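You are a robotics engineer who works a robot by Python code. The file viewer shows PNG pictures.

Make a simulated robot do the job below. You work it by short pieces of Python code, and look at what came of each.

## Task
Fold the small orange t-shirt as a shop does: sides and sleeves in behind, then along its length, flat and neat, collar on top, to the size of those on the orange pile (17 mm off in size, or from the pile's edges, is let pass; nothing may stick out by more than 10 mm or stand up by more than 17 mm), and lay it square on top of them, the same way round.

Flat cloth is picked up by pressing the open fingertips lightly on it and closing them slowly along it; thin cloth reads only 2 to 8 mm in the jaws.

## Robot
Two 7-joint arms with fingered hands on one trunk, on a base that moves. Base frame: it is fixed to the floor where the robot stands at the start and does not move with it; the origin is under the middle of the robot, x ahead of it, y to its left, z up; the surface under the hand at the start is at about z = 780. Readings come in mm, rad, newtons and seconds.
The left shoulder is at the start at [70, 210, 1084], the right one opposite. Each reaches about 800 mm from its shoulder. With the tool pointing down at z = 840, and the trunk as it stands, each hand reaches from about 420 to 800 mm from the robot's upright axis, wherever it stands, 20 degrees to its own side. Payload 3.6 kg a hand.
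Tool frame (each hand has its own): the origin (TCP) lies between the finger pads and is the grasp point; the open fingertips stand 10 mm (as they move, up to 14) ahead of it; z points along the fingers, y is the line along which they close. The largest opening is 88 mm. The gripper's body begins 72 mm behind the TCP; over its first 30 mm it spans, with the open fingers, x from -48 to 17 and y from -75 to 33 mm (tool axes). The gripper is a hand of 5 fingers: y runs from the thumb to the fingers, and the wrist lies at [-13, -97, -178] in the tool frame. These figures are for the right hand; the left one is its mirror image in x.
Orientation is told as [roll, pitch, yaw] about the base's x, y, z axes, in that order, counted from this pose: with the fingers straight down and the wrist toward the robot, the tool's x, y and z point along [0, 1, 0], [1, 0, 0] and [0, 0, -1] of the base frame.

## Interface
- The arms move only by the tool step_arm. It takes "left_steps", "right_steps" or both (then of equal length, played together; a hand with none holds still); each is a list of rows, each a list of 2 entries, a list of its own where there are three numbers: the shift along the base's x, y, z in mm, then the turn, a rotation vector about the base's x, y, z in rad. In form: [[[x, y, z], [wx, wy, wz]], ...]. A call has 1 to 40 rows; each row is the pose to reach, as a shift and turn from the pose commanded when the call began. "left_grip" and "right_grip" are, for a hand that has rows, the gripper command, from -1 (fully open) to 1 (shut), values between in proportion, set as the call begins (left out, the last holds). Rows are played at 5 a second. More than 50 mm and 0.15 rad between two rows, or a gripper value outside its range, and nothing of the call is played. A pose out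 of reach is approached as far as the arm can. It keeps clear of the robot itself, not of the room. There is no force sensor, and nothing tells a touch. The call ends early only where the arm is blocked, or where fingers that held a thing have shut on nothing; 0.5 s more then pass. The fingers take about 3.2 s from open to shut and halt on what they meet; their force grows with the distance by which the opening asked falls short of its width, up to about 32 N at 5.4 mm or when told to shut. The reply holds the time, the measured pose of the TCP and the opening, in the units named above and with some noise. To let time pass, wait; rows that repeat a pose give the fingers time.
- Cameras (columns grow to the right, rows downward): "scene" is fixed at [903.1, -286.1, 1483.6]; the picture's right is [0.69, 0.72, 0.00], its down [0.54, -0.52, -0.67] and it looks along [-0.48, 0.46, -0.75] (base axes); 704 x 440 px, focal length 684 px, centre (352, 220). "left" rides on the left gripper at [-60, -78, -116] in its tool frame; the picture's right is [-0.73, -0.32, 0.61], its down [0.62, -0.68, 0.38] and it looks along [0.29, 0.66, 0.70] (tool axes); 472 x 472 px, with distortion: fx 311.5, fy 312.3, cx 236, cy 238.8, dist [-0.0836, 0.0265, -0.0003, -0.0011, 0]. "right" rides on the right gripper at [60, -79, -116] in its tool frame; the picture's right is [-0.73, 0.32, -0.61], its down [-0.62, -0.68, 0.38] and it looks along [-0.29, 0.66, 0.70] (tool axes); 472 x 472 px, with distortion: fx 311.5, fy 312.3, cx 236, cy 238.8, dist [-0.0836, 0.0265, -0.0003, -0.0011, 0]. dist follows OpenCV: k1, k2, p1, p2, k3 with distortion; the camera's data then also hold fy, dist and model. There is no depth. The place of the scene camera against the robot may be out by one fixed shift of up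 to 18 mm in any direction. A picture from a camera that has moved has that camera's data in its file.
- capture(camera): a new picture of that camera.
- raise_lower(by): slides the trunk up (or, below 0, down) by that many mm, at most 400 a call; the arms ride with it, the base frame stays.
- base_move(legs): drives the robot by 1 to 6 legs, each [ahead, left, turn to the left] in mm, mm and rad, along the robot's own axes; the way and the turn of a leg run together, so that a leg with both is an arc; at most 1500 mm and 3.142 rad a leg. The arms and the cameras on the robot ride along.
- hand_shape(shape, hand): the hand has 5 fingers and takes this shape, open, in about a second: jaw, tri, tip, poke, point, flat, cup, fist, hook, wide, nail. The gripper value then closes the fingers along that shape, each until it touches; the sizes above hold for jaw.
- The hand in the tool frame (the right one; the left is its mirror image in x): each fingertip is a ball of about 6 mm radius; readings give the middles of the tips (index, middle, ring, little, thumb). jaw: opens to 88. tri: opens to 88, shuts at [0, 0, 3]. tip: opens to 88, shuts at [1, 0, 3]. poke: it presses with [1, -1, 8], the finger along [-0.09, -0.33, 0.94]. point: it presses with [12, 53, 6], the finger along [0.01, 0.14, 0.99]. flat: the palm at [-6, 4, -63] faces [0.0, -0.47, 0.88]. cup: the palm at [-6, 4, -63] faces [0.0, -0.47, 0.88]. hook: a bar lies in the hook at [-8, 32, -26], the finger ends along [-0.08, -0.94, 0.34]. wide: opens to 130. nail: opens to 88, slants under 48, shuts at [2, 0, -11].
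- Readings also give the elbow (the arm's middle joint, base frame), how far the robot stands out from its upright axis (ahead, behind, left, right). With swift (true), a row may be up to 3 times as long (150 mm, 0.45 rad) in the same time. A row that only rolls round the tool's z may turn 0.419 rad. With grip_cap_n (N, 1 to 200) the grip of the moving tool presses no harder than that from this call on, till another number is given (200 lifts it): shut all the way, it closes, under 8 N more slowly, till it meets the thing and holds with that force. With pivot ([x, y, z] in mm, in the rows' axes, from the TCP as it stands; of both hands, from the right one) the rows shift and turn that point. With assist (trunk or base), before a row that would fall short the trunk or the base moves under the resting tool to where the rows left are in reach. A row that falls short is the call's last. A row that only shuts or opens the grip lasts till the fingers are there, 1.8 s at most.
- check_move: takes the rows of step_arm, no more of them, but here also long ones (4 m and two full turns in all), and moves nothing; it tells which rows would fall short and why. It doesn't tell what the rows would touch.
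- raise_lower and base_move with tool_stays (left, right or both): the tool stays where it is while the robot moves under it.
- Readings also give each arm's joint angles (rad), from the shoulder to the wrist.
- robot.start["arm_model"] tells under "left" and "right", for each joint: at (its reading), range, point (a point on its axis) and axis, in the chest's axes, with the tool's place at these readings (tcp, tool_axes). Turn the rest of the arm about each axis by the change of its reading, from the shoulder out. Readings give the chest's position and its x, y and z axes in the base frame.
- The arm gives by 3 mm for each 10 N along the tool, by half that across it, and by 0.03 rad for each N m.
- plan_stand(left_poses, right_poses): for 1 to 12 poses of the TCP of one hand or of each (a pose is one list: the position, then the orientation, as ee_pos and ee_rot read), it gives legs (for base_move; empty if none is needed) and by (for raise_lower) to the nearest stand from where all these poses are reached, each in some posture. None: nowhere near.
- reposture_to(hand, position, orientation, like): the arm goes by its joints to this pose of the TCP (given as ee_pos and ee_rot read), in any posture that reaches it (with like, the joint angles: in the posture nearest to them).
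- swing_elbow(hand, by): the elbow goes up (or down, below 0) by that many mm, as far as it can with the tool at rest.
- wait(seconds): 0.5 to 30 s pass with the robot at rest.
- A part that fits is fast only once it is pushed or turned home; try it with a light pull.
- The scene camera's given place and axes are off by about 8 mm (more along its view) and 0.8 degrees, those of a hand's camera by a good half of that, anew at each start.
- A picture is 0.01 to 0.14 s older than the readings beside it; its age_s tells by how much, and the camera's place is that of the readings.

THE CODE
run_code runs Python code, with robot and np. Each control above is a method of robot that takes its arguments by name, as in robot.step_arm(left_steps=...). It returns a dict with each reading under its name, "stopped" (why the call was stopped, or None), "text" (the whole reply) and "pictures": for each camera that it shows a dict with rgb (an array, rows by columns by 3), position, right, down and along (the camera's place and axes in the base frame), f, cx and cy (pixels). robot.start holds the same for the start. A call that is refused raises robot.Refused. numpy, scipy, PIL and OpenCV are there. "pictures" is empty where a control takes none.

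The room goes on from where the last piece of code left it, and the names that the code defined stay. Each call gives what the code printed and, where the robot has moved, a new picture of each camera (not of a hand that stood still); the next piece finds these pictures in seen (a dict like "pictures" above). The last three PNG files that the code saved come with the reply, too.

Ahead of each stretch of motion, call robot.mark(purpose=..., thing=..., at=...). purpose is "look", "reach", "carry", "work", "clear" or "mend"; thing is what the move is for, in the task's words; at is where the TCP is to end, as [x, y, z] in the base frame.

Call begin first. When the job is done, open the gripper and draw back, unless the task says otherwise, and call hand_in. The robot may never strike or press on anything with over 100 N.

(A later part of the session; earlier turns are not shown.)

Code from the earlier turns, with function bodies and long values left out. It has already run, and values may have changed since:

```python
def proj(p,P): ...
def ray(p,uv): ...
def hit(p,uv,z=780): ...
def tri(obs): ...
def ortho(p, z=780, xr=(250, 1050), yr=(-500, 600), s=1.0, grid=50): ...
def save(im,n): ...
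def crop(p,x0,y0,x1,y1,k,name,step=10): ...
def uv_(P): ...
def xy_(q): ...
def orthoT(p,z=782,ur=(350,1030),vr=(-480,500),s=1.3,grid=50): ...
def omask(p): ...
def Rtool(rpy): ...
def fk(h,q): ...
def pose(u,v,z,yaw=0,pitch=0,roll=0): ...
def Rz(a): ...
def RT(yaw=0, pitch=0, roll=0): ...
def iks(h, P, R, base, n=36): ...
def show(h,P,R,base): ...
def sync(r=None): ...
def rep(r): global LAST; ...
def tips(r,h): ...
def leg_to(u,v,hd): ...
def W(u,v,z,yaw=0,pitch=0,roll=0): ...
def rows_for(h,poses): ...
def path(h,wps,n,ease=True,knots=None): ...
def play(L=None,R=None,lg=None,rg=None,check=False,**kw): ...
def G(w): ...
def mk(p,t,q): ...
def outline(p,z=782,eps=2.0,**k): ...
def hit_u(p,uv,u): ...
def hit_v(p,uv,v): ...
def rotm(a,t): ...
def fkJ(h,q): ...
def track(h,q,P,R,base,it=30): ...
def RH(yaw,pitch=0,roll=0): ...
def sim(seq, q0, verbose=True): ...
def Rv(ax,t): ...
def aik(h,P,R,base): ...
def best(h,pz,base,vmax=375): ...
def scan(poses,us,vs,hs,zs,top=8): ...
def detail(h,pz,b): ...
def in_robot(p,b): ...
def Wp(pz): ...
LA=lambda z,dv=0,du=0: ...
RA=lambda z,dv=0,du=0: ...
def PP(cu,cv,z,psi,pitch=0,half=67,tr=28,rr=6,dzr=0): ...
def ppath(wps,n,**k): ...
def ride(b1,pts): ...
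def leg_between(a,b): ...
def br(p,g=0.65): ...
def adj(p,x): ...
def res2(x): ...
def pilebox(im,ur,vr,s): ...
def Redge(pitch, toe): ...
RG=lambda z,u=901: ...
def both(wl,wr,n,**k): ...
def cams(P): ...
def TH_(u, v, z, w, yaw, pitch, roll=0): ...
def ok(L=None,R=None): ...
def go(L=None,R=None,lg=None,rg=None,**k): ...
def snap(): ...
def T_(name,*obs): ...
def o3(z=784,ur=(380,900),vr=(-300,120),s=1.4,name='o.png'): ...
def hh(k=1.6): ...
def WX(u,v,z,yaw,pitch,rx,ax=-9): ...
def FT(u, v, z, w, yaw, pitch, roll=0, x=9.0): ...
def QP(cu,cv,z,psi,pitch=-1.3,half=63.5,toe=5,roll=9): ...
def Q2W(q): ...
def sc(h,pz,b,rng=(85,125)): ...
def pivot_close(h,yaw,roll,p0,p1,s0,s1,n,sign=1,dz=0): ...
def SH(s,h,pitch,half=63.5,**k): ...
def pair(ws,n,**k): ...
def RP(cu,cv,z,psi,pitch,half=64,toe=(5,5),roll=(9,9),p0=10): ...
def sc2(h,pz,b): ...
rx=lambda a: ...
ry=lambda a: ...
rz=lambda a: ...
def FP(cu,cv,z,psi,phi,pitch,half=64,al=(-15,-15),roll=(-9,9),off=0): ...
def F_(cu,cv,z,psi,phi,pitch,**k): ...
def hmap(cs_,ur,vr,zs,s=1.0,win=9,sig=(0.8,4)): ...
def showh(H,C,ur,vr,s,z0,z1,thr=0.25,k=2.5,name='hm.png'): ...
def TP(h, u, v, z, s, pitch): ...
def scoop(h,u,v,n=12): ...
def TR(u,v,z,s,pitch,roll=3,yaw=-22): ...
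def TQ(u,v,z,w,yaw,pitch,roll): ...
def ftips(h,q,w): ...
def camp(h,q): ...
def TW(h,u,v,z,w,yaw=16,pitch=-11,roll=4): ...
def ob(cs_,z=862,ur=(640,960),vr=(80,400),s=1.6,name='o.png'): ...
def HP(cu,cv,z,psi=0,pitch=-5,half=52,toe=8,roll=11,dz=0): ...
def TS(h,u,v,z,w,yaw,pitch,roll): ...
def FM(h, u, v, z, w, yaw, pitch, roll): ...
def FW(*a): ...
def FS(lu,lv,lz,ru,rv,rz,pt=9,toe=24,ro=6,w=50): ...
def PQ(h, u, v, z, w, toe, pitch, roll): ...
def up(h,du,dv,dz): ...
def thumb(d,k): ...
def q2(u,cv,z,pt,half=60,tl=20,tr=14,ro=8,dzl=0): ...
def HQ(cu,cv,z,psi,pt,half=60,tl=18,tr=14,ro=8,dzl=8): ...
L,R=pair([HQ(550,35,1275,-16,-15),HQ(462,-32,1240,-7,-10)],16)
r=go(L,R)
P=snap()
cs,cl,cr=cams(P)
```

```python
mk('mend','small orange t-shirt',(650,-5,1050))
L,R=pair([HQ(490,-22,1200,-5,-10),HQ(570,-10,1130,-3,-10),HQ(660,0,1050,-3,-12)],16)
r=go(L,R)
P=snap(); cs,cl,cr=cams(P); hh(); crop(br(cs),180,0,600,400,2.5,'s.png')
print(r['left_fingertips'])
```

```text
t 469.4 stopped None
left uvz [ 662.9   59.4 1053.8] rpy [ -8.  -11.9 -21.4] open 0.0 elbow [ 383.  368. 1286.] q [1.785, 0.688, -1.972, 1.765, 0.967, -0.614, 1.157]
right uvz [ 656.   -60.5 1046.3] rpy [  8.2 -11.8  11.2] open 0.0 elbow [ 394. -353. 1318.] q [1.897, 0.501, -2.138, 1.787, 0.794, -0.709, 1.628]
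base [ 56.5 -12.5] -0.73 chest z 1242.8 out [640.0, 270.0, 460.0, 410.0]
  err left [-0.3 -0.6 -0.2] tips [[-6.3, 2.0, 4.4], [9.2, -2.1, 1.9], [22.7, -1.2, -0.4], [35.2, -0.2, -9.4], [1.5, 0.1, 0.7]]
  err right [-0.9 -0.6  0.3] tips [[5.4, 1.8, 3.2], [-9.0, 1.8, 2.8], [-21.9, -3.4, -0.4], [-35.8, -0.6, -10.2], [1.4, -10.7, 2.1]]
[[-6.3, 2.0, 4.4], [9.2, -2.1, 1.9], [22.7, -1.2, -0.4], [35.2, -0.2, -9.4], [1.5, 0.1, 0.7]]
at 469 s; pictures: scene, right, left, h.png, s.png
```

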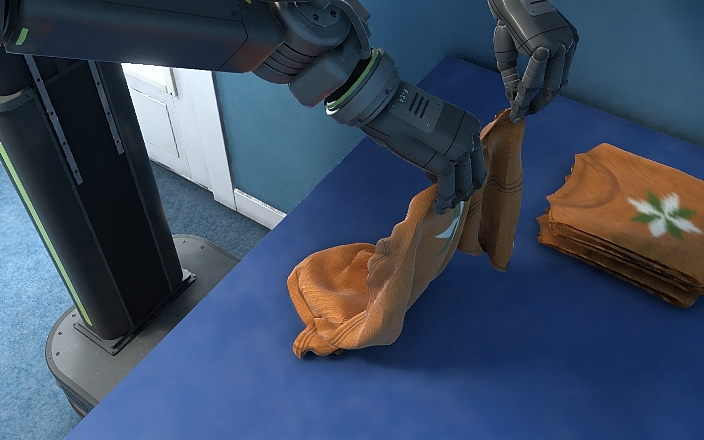

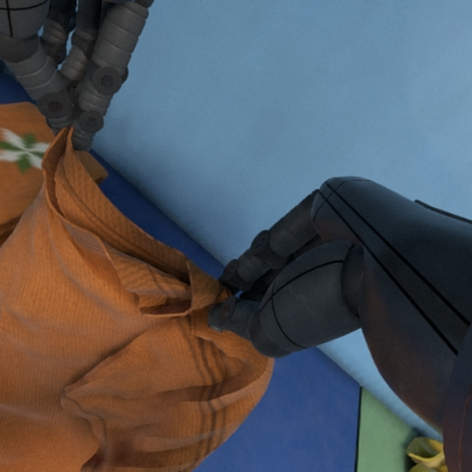

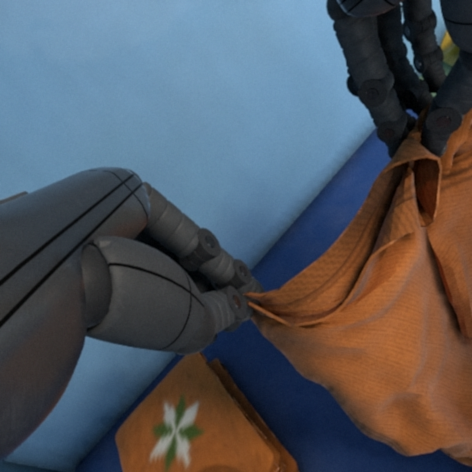

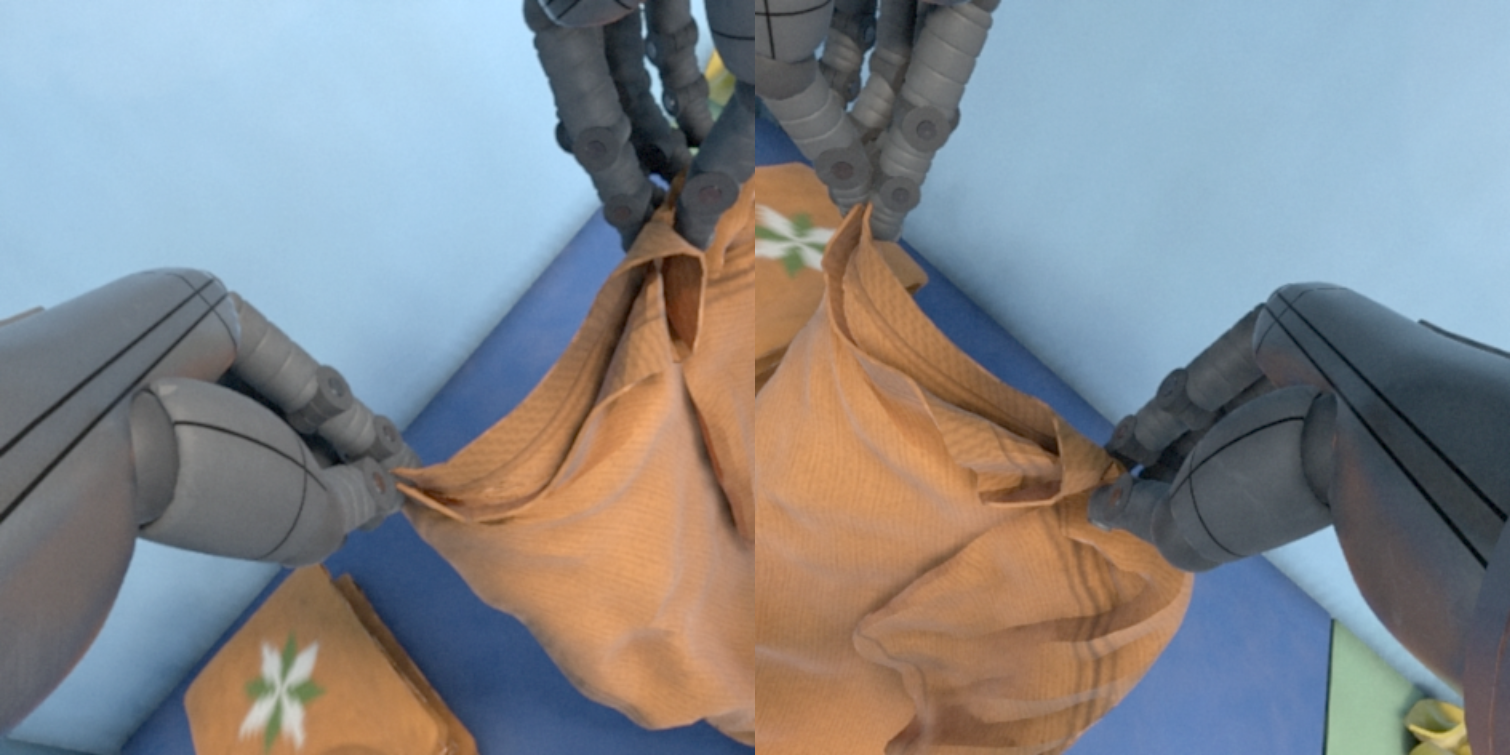

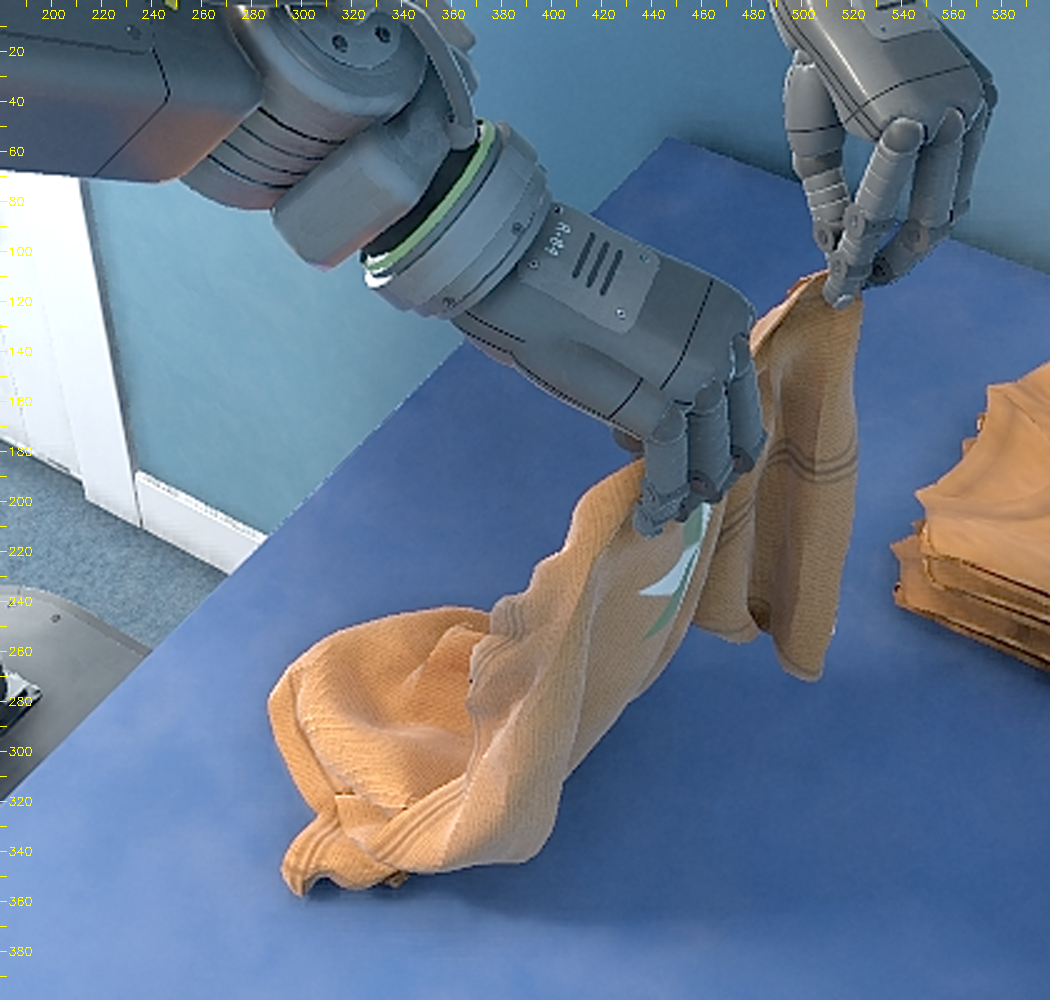

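```python
mk('mend','small orange t-shirt',(790,-85,800))
r=robot.raise_lower(by=-160,tool_stays='both'); rep(r); sync(r)
L,R=pair([HQ(685,35,1010,-3,-14),HQ(700,25,965,-3,-15),HQ(745,-35,900,-3,-18)],14)
r=go(L,R)
P=snap(); cs,cl,cr=cams(P); hh()
```

```text
t 472.5 stopped None
left uvz [ 662.9   59.4 1054.4] rpy [ -7.9 -11.9 -21.3] open 0.0 elbow [ 362.  365. 1200.] q [2.07, 0.677, -1.868, 1.688, 1.477, -0.801, 0.822]
right uvz [ 656.3  -60.6 1047.5] rpy [  8.2 -11.9  11.1] open 0.0 elbow [ 354. -352. 1245.] q [2.229, 0.503, -2.08, 1.721, 1.379, -0.757, 1.23]
base [ 56.5 -12.5] -0.73 chest z 1084.3 out [640.0, 270.0, 450.0, 410.0]
t 475.9 stopped None
left uvz [747.8  24.5 903.7] rpy [ -8. -18. -21.] open 0.0 elbow [ 417.  310. 1108.] q [1.686, 0.476, -1.897, 1.37, 1.037, -0.487, 1.007]
right uvz [741.7 -95.3 895.3] rpy [  7.7 -18.   10.8] open 0.0 elbow [ 402. -342. 1146.] q [1.843, 0.461, -2.168, 1.466, 0.799, -0.49, 1.51]
base [ 56.5 -12.5] -0.73 chest z 1084.7 out [720.0, 270.0, 400.0, 400.0]
  err left [-0.4 -0.5 -0.3] tips [[-5.9, 2.0, 3.3], [9.2, -2.1, 1.9], [22.7, -1.2, -0.4], [35.2, -0.2, -9.4], [1.5, 0.1, 0.7]]
  err right [-0.1 -0.4 -0.7] tips [[5.4, 1.8, 3.2], [-9.0, 1.8, 2.8], [-21.9, -3.4, -0.4], [-35.8, -0.6, -10.2], [1.4, -10.7, 2.1]]
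at 476 s; pictures: scene, right, left, h.png
```

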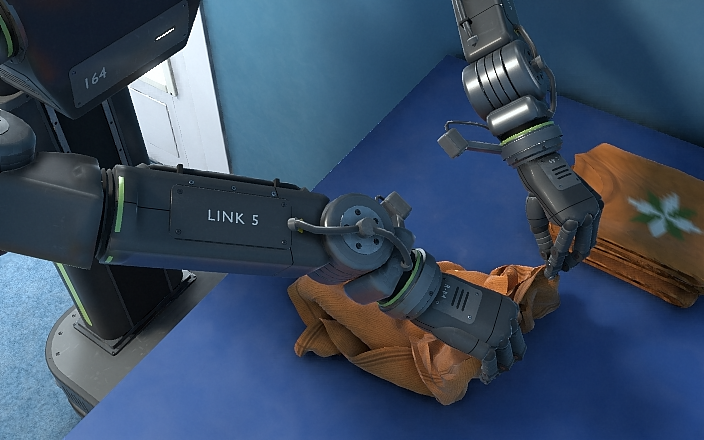

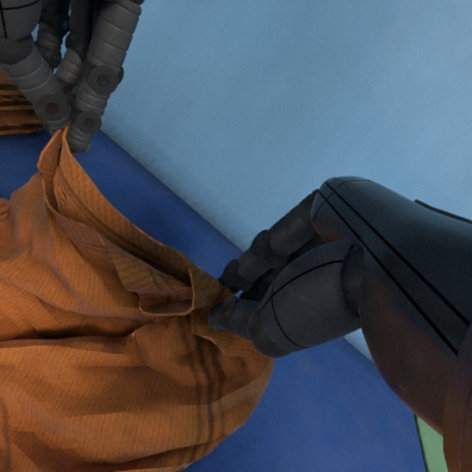

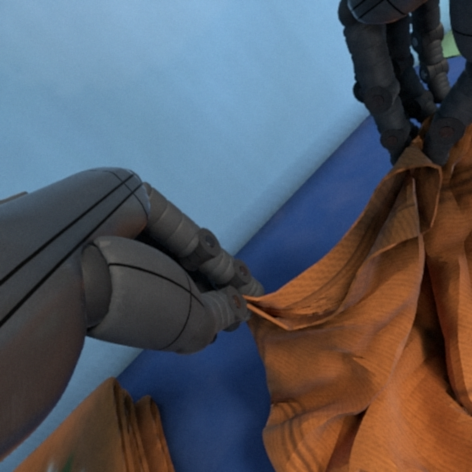

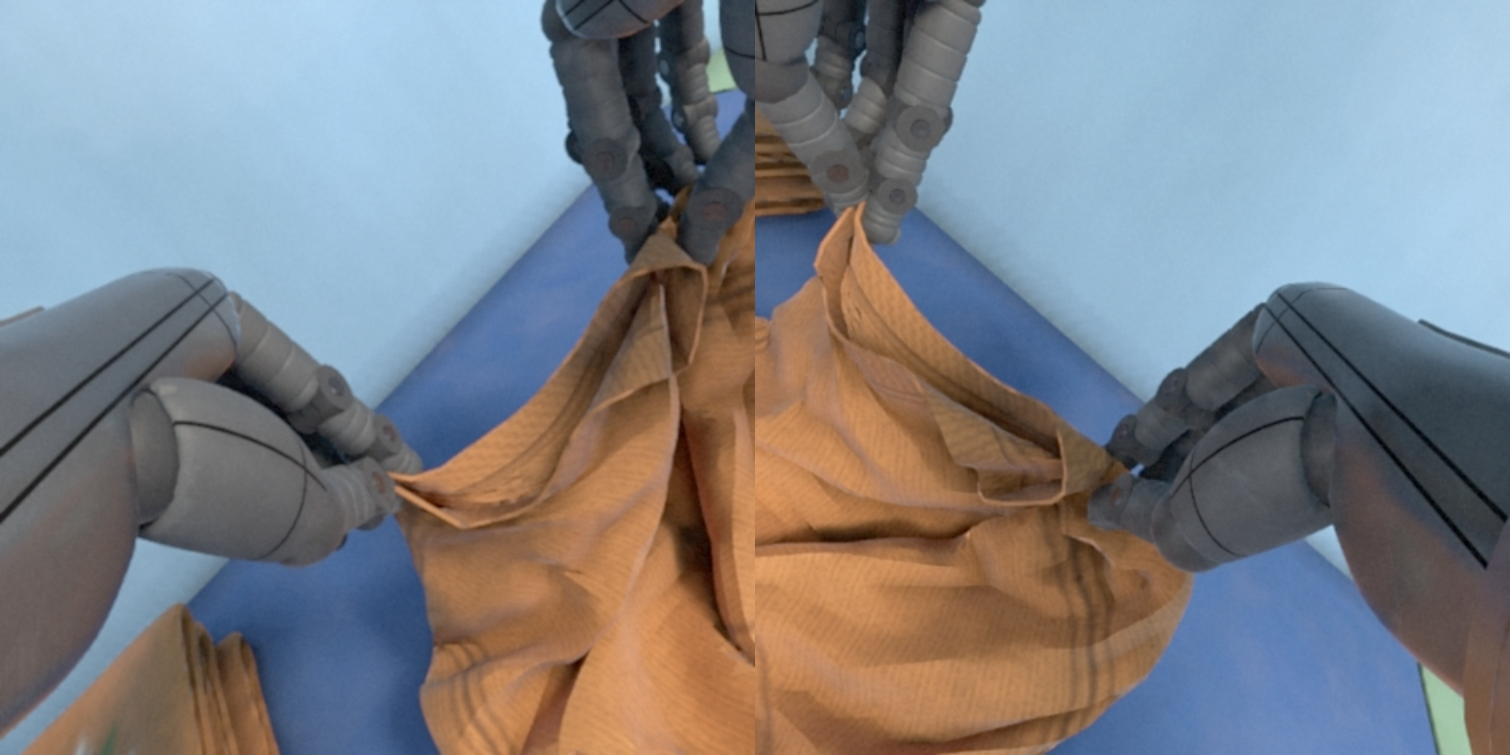

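```python
L,R=pair([HQ(795,-75,850,-3,-22),HQ(812,-90,806,-3,-25,dzl=0)],9)
r=go(L,R)
mk('clear','small orange t-shirt',(700,-80,950))
L,R=pair([HQ(813,-90,809,-3,-25,dzl=0)],4); r=go(L,R,-1,-1)
L,R=pair([HQ(800,-88,860,-3,-20,half=75,dzl=0),HQ(690,-70,960,0,5,half=135,tl=8,tr=8,ro=0,dzl=0)],12); r=go(L,R)
P=snap(); cs,cl,cr=cams(P); hh()
save(np.hstack([orthoT(br(c),790,(380,900),(-300,180),1.1) for c in (cl,cr,cs)]),'o.png')
```

```text
t 478.6 stopped None
left uvz [817.  -30.8 805.4] rpy [ -8.  -24.9 -20.7] open 0.0 elbow [ 433.  191. 1023.] q [1.405, 0.082, -1.934, 0.668, 1.091, -0.152, 0.862]
right uvz [ 808.7 -150.4  805.1] rpy [  7.9 -25.2  11. ] open 0.0 elbow [ 410. -332. 1038.] q [1.447, 0.436, -1.941, 1.004, 0.461, -0.216, 1.485]
base [ 56.5 -12.4] -0.73 chest z 1084.2 out [790.0, 270.0, 280.0, 390.0]
  err left [ 1.9 -0.7 -0.6] tips [[-5.9, 2.0, 3.3], [9.2, -2.1, 1.9], [22.7, -1.2, -0.4], [35.2, -0.2, -9.4], [1.5, 0.1, 0.7]]
  err right [-0.1 -0.5 -0.9] tips [[6.6, 2.3, 4.8], [-9.2, 2.9, 3.2], [-21.8, -3.7, -2.2], [-35.8, -0.6, -10.2], [0.4, -9.4, 1.9]]
t 481.0 stopped None
left uvz [815.1 -30.5 810.8] rpy [ -8.  -24.8 -20.7] open 87.0 elbow [ 433.  191. 1026.] q [1.417, 0.08, -1.951, 0.67, 1.133, -0.155, 0.843]
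right uvz [ 806.2 -150.1  812.1] rpy [  8.1 -24.2  10.7] open 88.1 elbow [ 411. -329. 1049.] q [1.491, 0.426, -2.005, 1.009, 0.534, -0.211, 1.482]
base [ 56.3 -12.5] -0.73 chest z 1084.2 out [820.0, 270.0, 280.0, 390.0]
  err left [-1.  -0.5  1.8] tips [[-5.0, 47.9, 2.8], [10.3, 50.4, 3.0], [24.1, 49.2, -0.1], [35.3, 48.1, -15.6], [-0.2, -53.3, -0.4]]
  err right [-3.6 -0.2  3.1] tips [[4.9, 50.7, 1.8], [-9.6, 50.2, 2.5], [-23.6, 49.4, 0.8], [-35.8, 48.2, -16.8], [1.0, -58.5, -1.9]]
t 484.4 stopped None
left uvz [690.   64.7 960.1] rpy [ 0.2  4.9 -8.1] open 82.1 elbow [ 404.  297. 1184.] q [1.96, 0.429, -1.976, 1.414, 1.517, -1.023, 0.913]
right uvz [ 689.5 -205.5  959.3] rpy [-0.2  4.8  7.9] open 87.7 elbow [ 363. -384. 1194.] q [2.059, 0.62, -2.143, 1.456, 1.644, -0.895, 0.682]
base [ 56.5 -12.4] -0.73 chest z 1084.4 out [700.0, 270.0, 390.0, 450.0]
  err left [ 0.  -0.3  0.1] tips [[-5.0, 47.9, 2.8], [10.3, 50.4, 3.0], [23.3, 49.8, -0.6], [35.3, 48.1, -15.6], [-0.2, -50.1, 0.4]]
  err right [-0.5 -0.5 -0.7] tips [[4.9, 50.7, 1.8], [-9.6, 50.2, 2.5], [-23.0, 50.2, -0.5], [-35.8, 48.2, -16.8], [-0.2, -50.3, 0.8]]
at 484 s; pictures: scene, right, left, h.png, o.png
```

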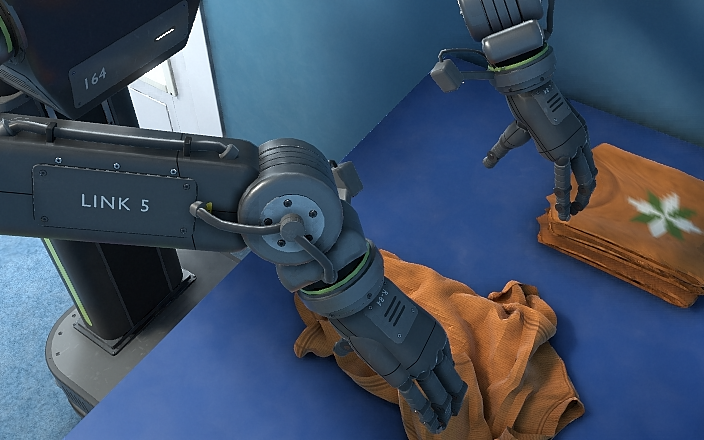

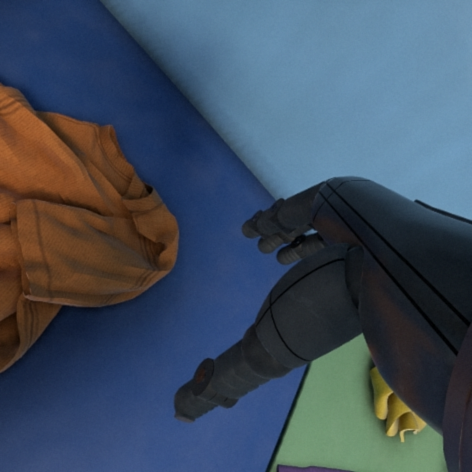

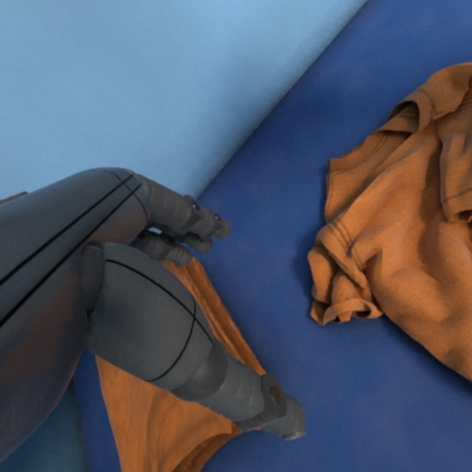

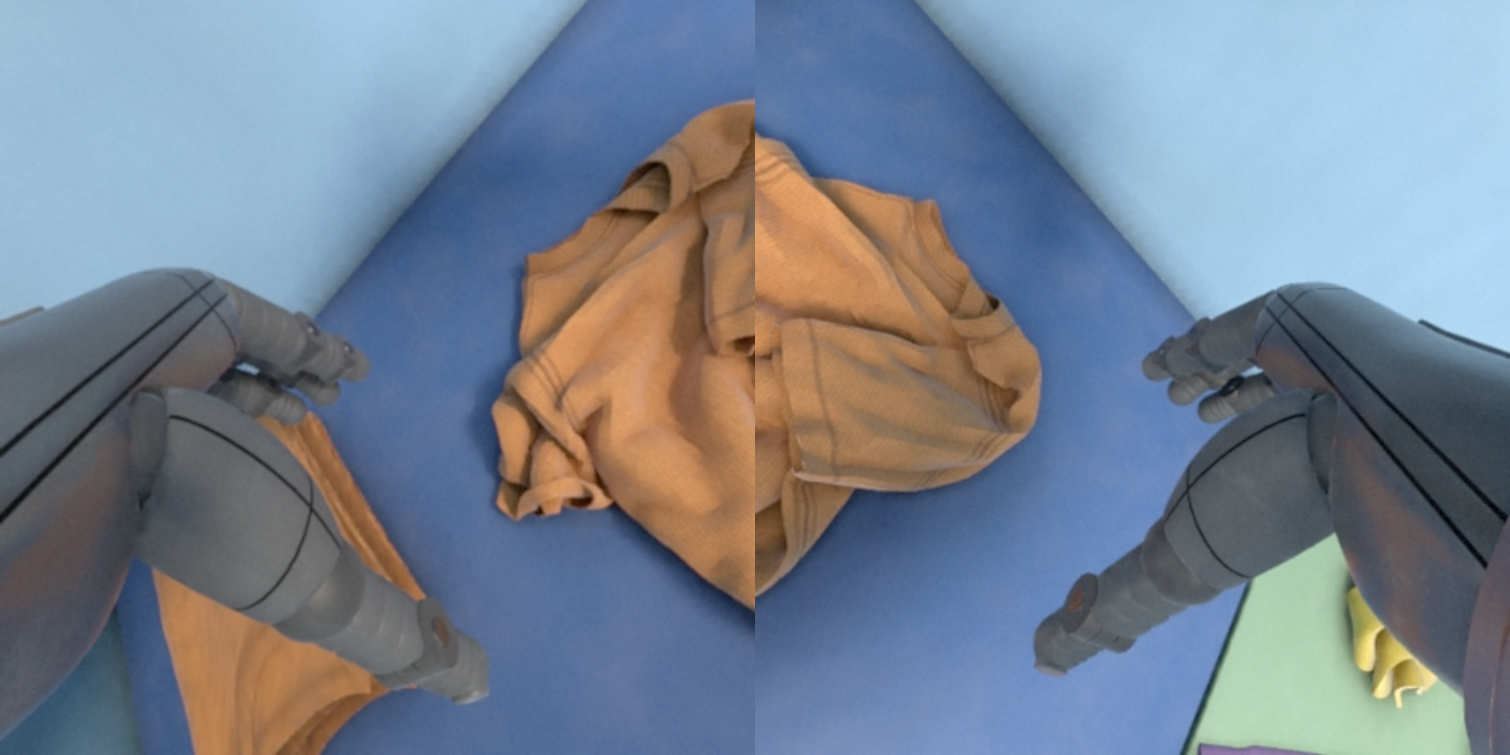

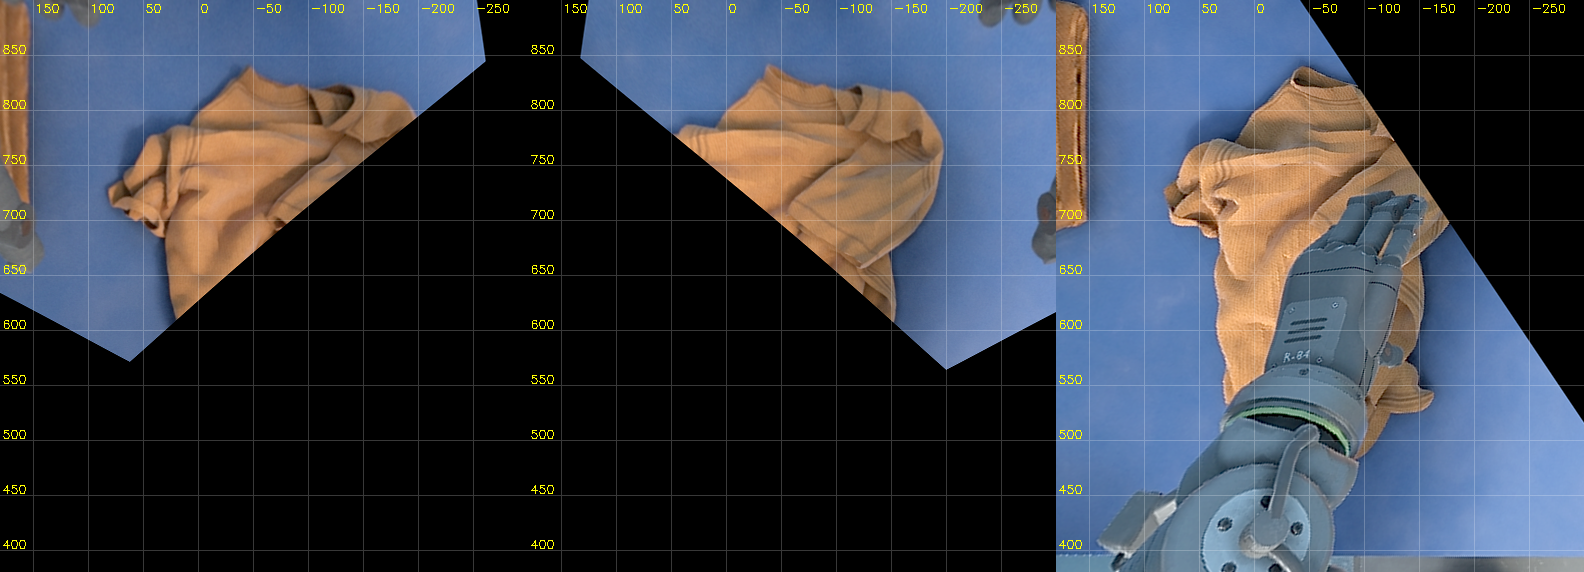

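```python
crop(br(cl),290,50,472,340,4,'a.png'); crop(br(cr),0,70,200,330,4,'b.png'); crop(br(cs),440,260,620,440,5,'s.png')
```

```text
at 484 s; pictures: a.png, b.png, s.png
```

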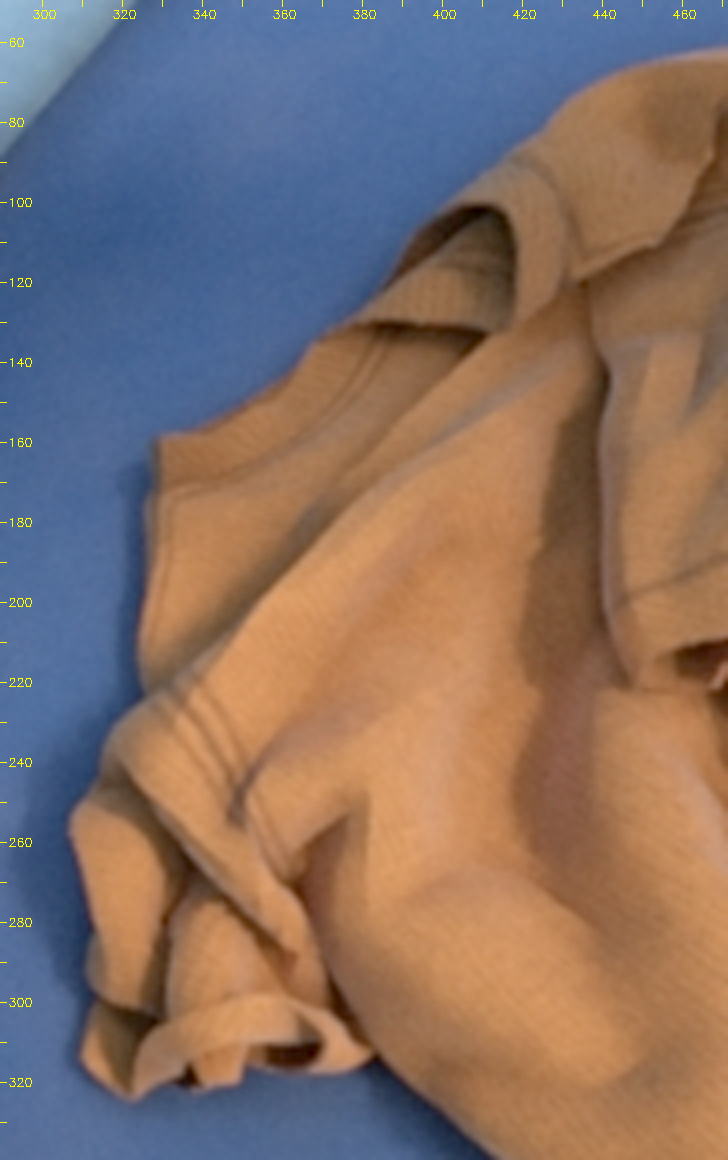

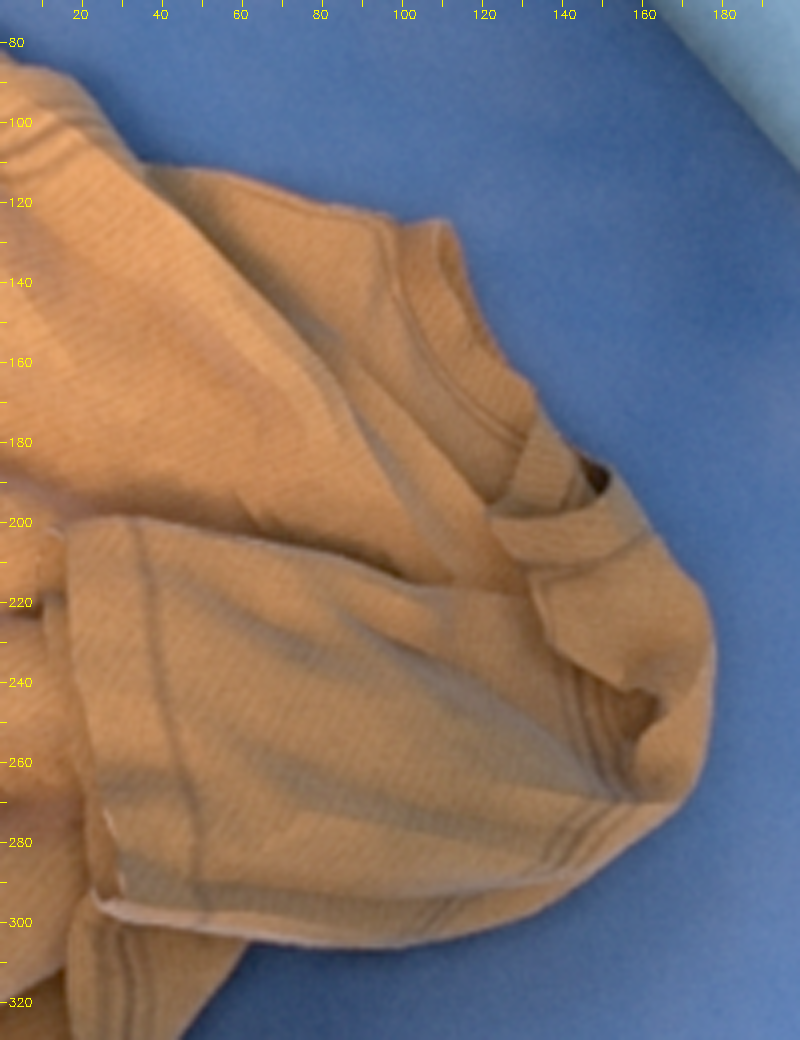

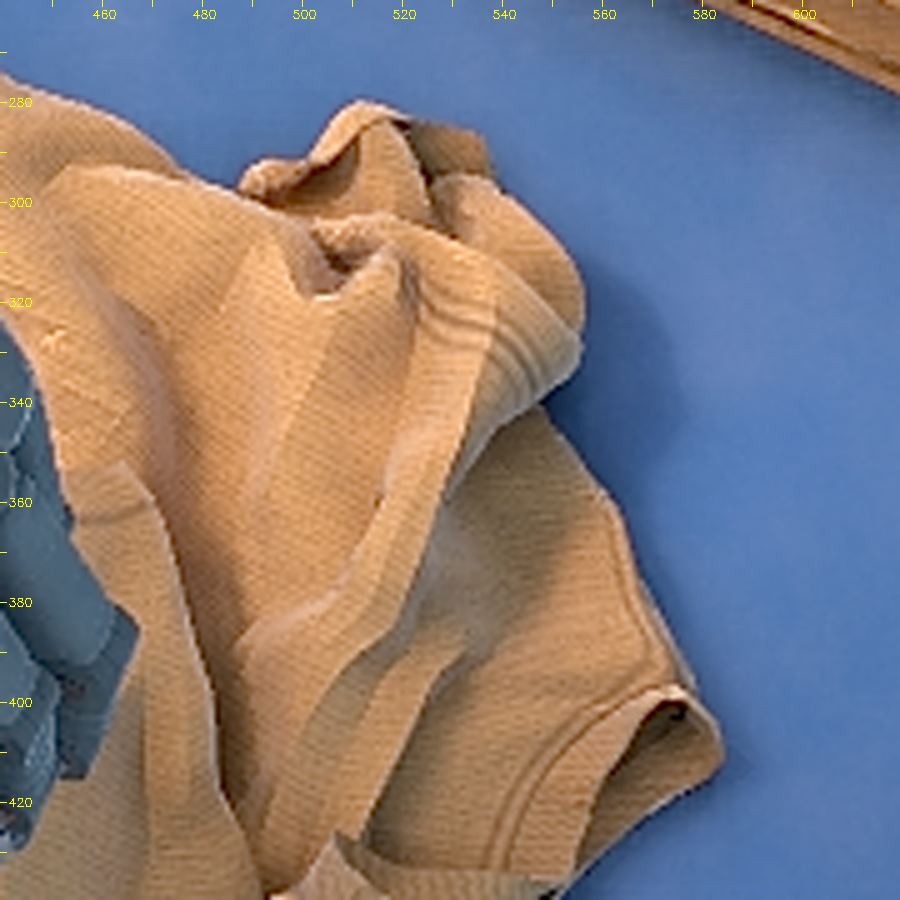

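```python
T_('Rcuff top',(cl,(448,221)),(cr,(15,200)),(cs,(463,352)))
T_('Rcuff stitch',(cl,(442,203)),(cr,(33,199)),(cs,(469,361)))
T_('R edge mid',(cl,(440,140)),(cr,(100,214)))
T_('Lcuff',(cl,(322,324)),(cs,(511,280)))
T_('Lcuff2',(cl,(310,312)),(cs,(536,286)))
T_('Lunder',(cl,(383,312)),(cs,(488,296)))
T_('Ltop',(cl,(307,255)),(cs,(556,320)))
T_('Lridge',(cl,(318,232)),(cs,(556,330)))
T_('Ltip',(cl,(328,159)),(cr,(110,125)),(cs,(578,399)))
ur=(640,850); vr=(-200,100)
H,C=hmap([cl,cr,cs],ur,vr,np.arange(780,840,1.),1.5,6); showh(H,C,ur,vr,1.5,780,835,thr=0.2,k=3)
for p in ((23,295),(20,250),(50,250),(90,260),(60,205)): print(p,[uv_(hit(cr,p,z)).round(0)[:2].tolist() for z in (800,810,820)])
```

```text
Rcuff top [700.1 -59.1 804.2] [[-0.5, -1.8], [-2.7, 1.9], [1.3, -0.0]]
Rcuff stitch [711.6 -67.2 807.1] [[0.7, -0.7], [-1.1, 1.1], [1.3, -0.1]]
R edge mid [ 749.4 -110.5  806.7] [[2.2, 1.7], [1.9, -1.7]]
Lcuff [704.2  70.9 802.3] [[7.6, 1.2], [5.1, -1.8]]
Lcuff2 [728.3  79.1 795. ] [[-0.3, -0.0], [-0.2, 0.1]]
Lunder [685.   30.7 796.3] [[-1.8, -0.5], [-1.2, 0.1]]
Ltop [769.7  42.9 800.5] [[0.8, 0.1], [0.6, -0.2]]
Lridge [774.6  20.2 811.2] [[-1.3, -0.1], [-1.0, 0.4]]
Ltip [829.  -43.1 805. ] [[0.5, 0.2], [0.1, -0.6], [0.0, 0.2]]
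(23, 295) [[[655.0, -121.0, 800.0]], [[653.0, -123.0, 810.0]], [[652.0, -124.0, 820.0]]]
(20, 250) [[[678.0, -93.0, 800.0]], [[676.0, -95.0, 810.0]], [[673.0, -97.0, 820.0]]]
(50, 250) [[[694.0, -107.0, 800.0]], [[691.0, -109.0, 810.0]], [[688.0, -111.0, 820.0]]]
(90, 260) [[[712.0, -136.0, 800.0]], [[708.0, -136.0, 810.0]], [[704.0, -137.0, 820.0]]]
(60, 205) [[[729.0, -82.0, 800.0]], [[725.0, -84.0, 810.0]], [[721.0, -87.0, 820.0]]]
at 484 s; pictures: hm.png
```

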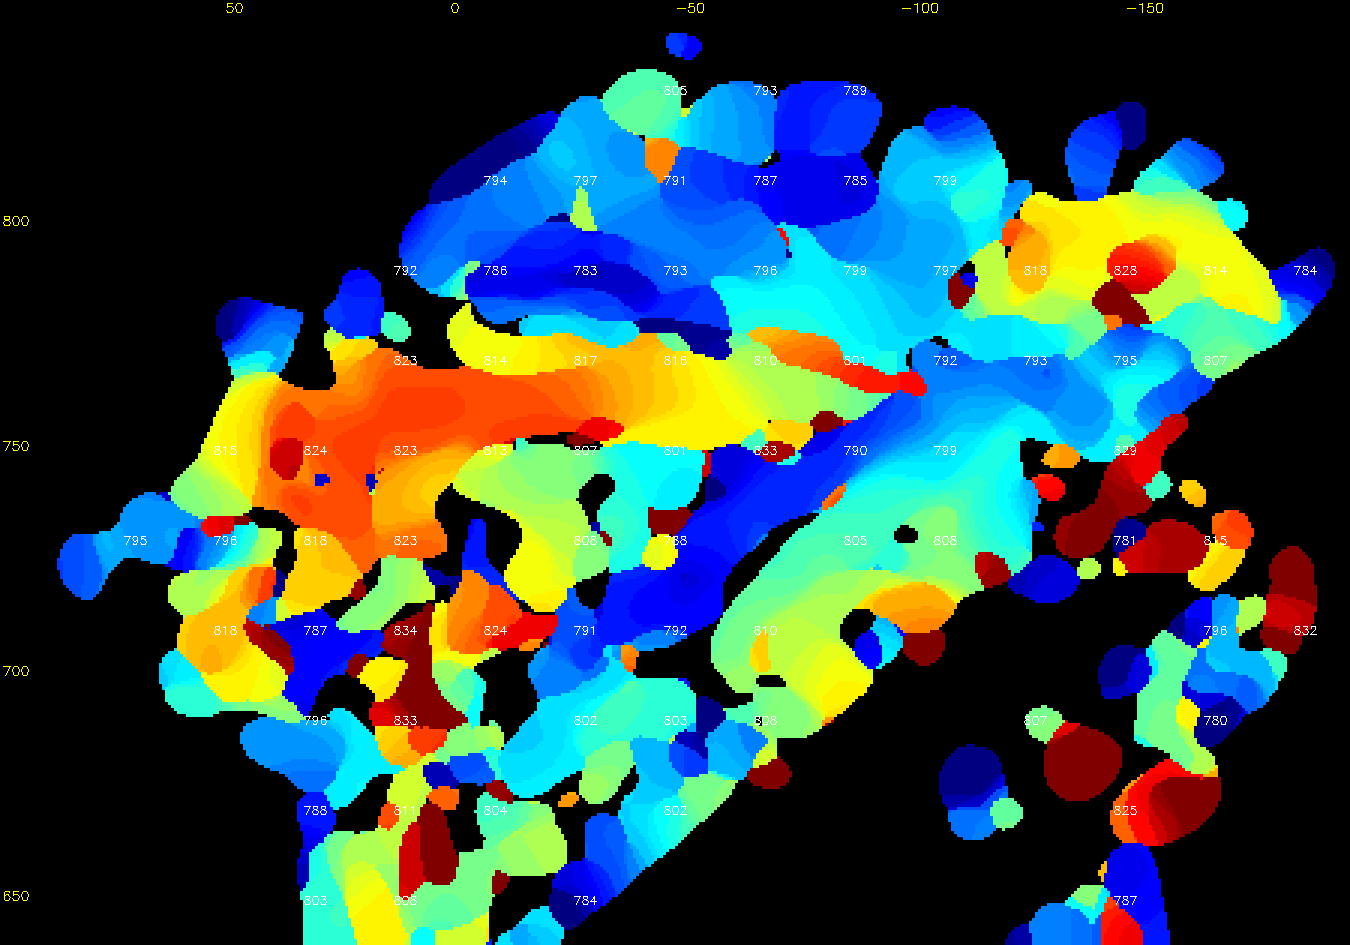

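```python
def PC(h,u,v,zf,zt,w,yaw,roll=0):   # pose: ball-centre midpoint at (u,v), finger height zf, thumb height zt; yaw absolute
    pit=np.degrees(np.arcsin((zt-zf)/(w+12.5))); Rm=RT(yaw,pit,roll)
    return Q2W((np.array([u,v,(zf+zt)/2])-Rm@np.array([0,0,2.7]),Rm))
mk('mend','small orange t-shirt',(730,-8,850))
hl=PC('left',749,61,845,853,36,15,-5); hr=PC('right',711,-79,846,852,32,52,3)
L,R=pair([[hl,hr]],12); r=go(L,R,G(36),G(32))
P=snap(); cs,cl,cr=cams(P); hh()
save(np.hstack([orthoT(br(c),802,(620,860),(-200,130),1.6) for c in (cl,cr,cs)]),'o.png')
for h in ('left','right'): print(tips(r,h).round(0))
```

```text
t 487.6 stopped None
left uvz [749.2  61.  851.3] rpy [-4.7  9.4 15.2] open 34.7 elbow [ 437.  228. 1110.] q [1.695, 0.197, -2.021, 0.942, 1.511, -0.995, 1.157]
right uvz [711.6 -78.2 850.8] rpy [ 2.9  7.4 51.9] open 33.2 elbow [ 426. -288. 1086.] q [1.597, 0.293, -1.806, 0.929, 1.96, -0.927, -0.377]
base [ 56.5 -12.5] -0.73 chest z 1084.4 out [740.0, 270.0, 320.0, 340.0]
  err left [-0.2 -0.3 -0.4] tips [[-5.0, 23.3, 3.0], [8.9, 24.0, 3.6], [23.0, 25.0, -0.1], [35.3, 25.5, -9.3], [0.3, -24.9, 2.5]]
  err right [ 0.2  0.6 -0.9] tips [[5.0, 22.2, 3.2], [-9.3, 22.1, 3.1], [-22.6, 22.0, 1.8], [-34.4, 24.0, -10.0], [0.8, -23.7, 1.5]]
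[[772.  62. 845.]
 [769.  75. 843.]
 [767.  90. 845.]
 [765. 103. 853.]
 [725.  55. 853.]]
[[721. -58. 845.]
 [732. -67. 844.]
 [742. -75. 845.]
 [754. -80. 856.]
 [696. -96. 852.]]
at 488 s; pictures: scene, right, left, h.png, o.png
```

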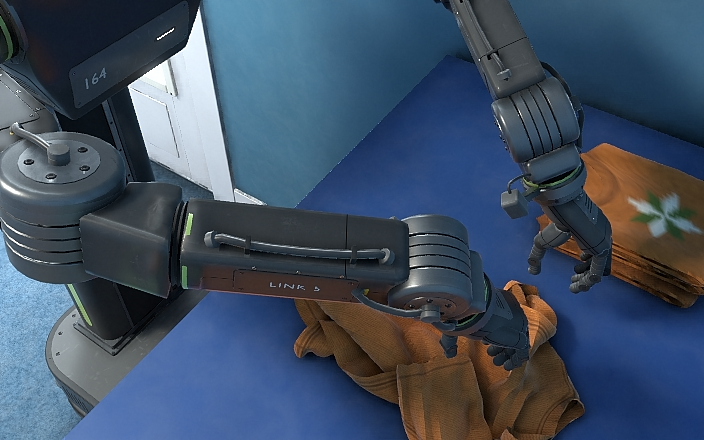

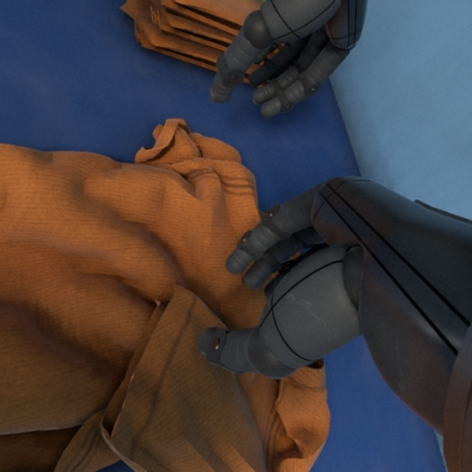

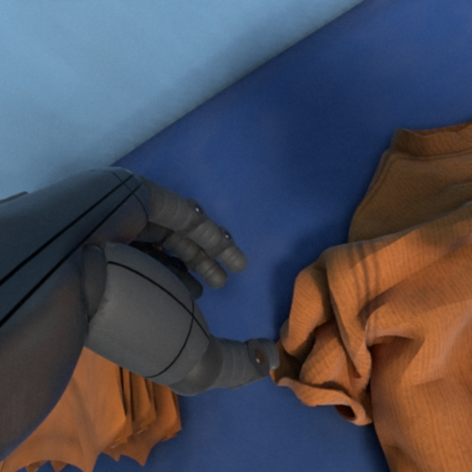

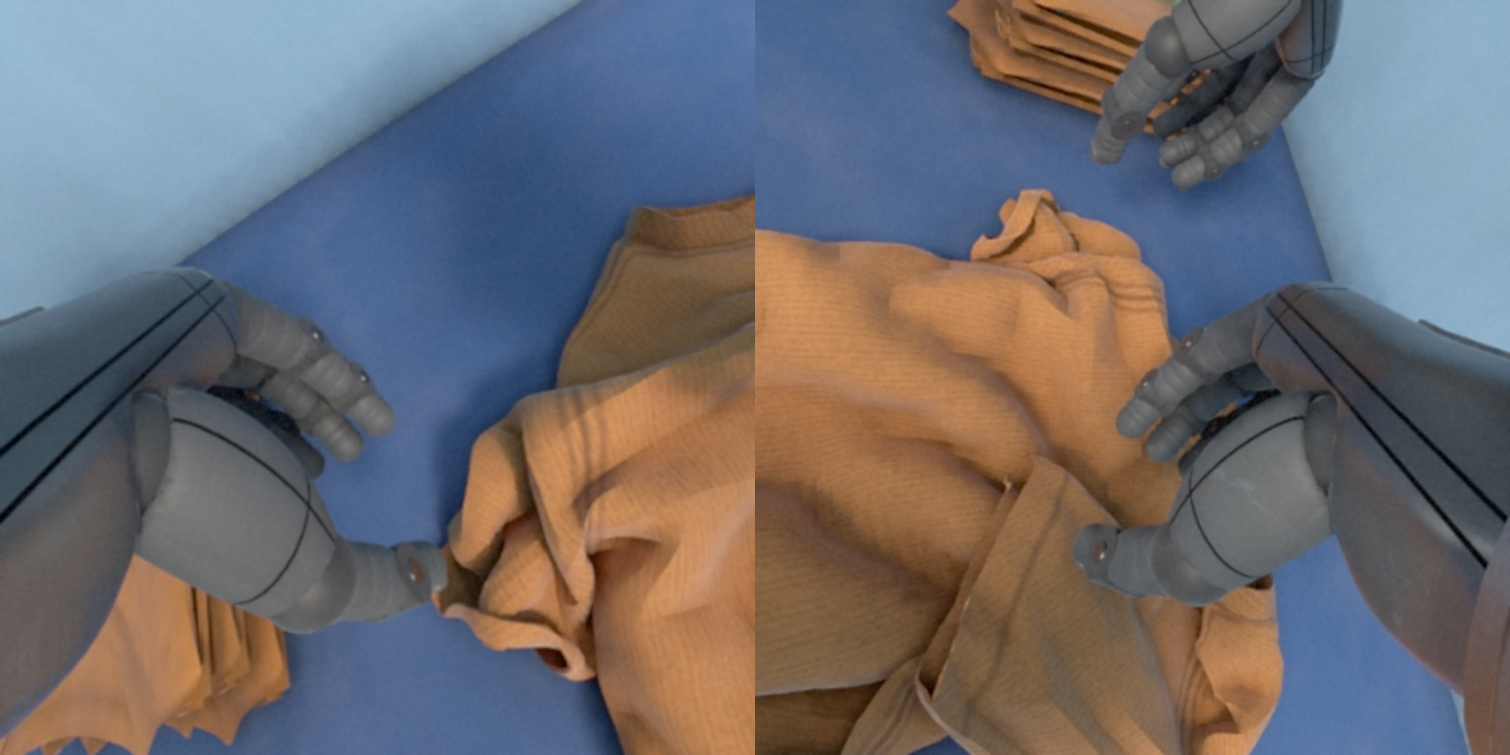

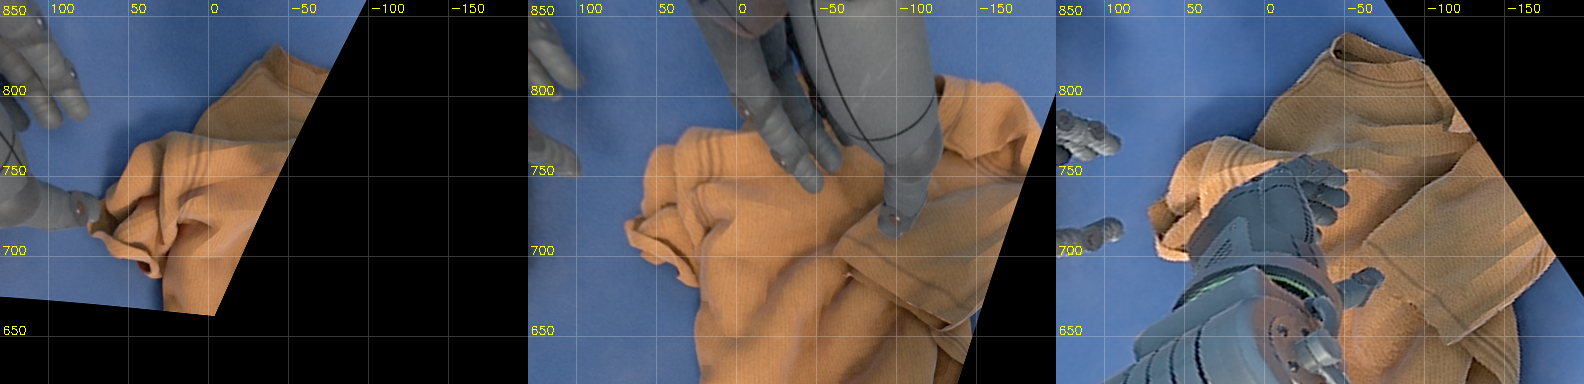

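```python
mk('mend','small orange t-shirt',(713,-8,797))
l1=PC('left',716,66,842,841,36,-8,-5); l2=PC('left',716,66,790,788.5,36,-8,-5)
r1=PC('right',711,-80,830,836,32,52,3); r2=PC('right',711,-80,796.5,802.5,32,52,3)
L=path('left',[l1,l2],10); R=path('right',[r1,r2],10); r=go(L,R)
P=snap(); cs,cl,cr=cams(P); hh()
for h in ('left','right'): print(tips(r,h).round(0))
```

```text
t 490.1 stopped None
left uvz [716.4  66.  792.3] rpy [-5.  -1.9 -7.6] open 34.7 elbow [ 425.  290. 1094.] q [1.653, 0.4, -2.11, 1.332, 1.098, -0.63, 1.236]
right uvz [711.4 -79.3 801.5] rpy [ 2.8  7.5 51.9] open 33.2 elbow [ 427. -280. 1060.] q [1.515, 0.265, -1.838, 0.867, 1.976, -0.853, -0.435]
base [ 56.5 -12.4] -0.73 chest z 1084.4 out [720.0, 270.0, 390.0, 340.0]
  err left [ 0.5 -0.2  0.4] tips [[-5.0, 23.3, 3.0], [8.9, 24.0, 3.6], [23.0, 25.0, -0.1], [35.3, 25.5, -9.3], [0.3, -24.9, 2.5]]
  err right [ 0.1  0.5 -0.7] tips [[5.0, 22.2, 3.2], [-9.3, 22.1, 3.1], [-22.6, 22.0, 1.8], [-34.4, 24.0, -10.0], [0.8, -23.7, 1.5]]
[[739.  58. 791.]
 [741.  71. 789.]
 [744.  85. 791.]
 [746.  98. 799.]
 [692.  69. 789.]]
[[721. -59. 796.]
 [732. -68. 795.]
 [742. -76. 796.]
 [754. -81. 807.]
 [696. -97. 803.]]
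at 490 s; pictures: scene, right, left, h.png
```

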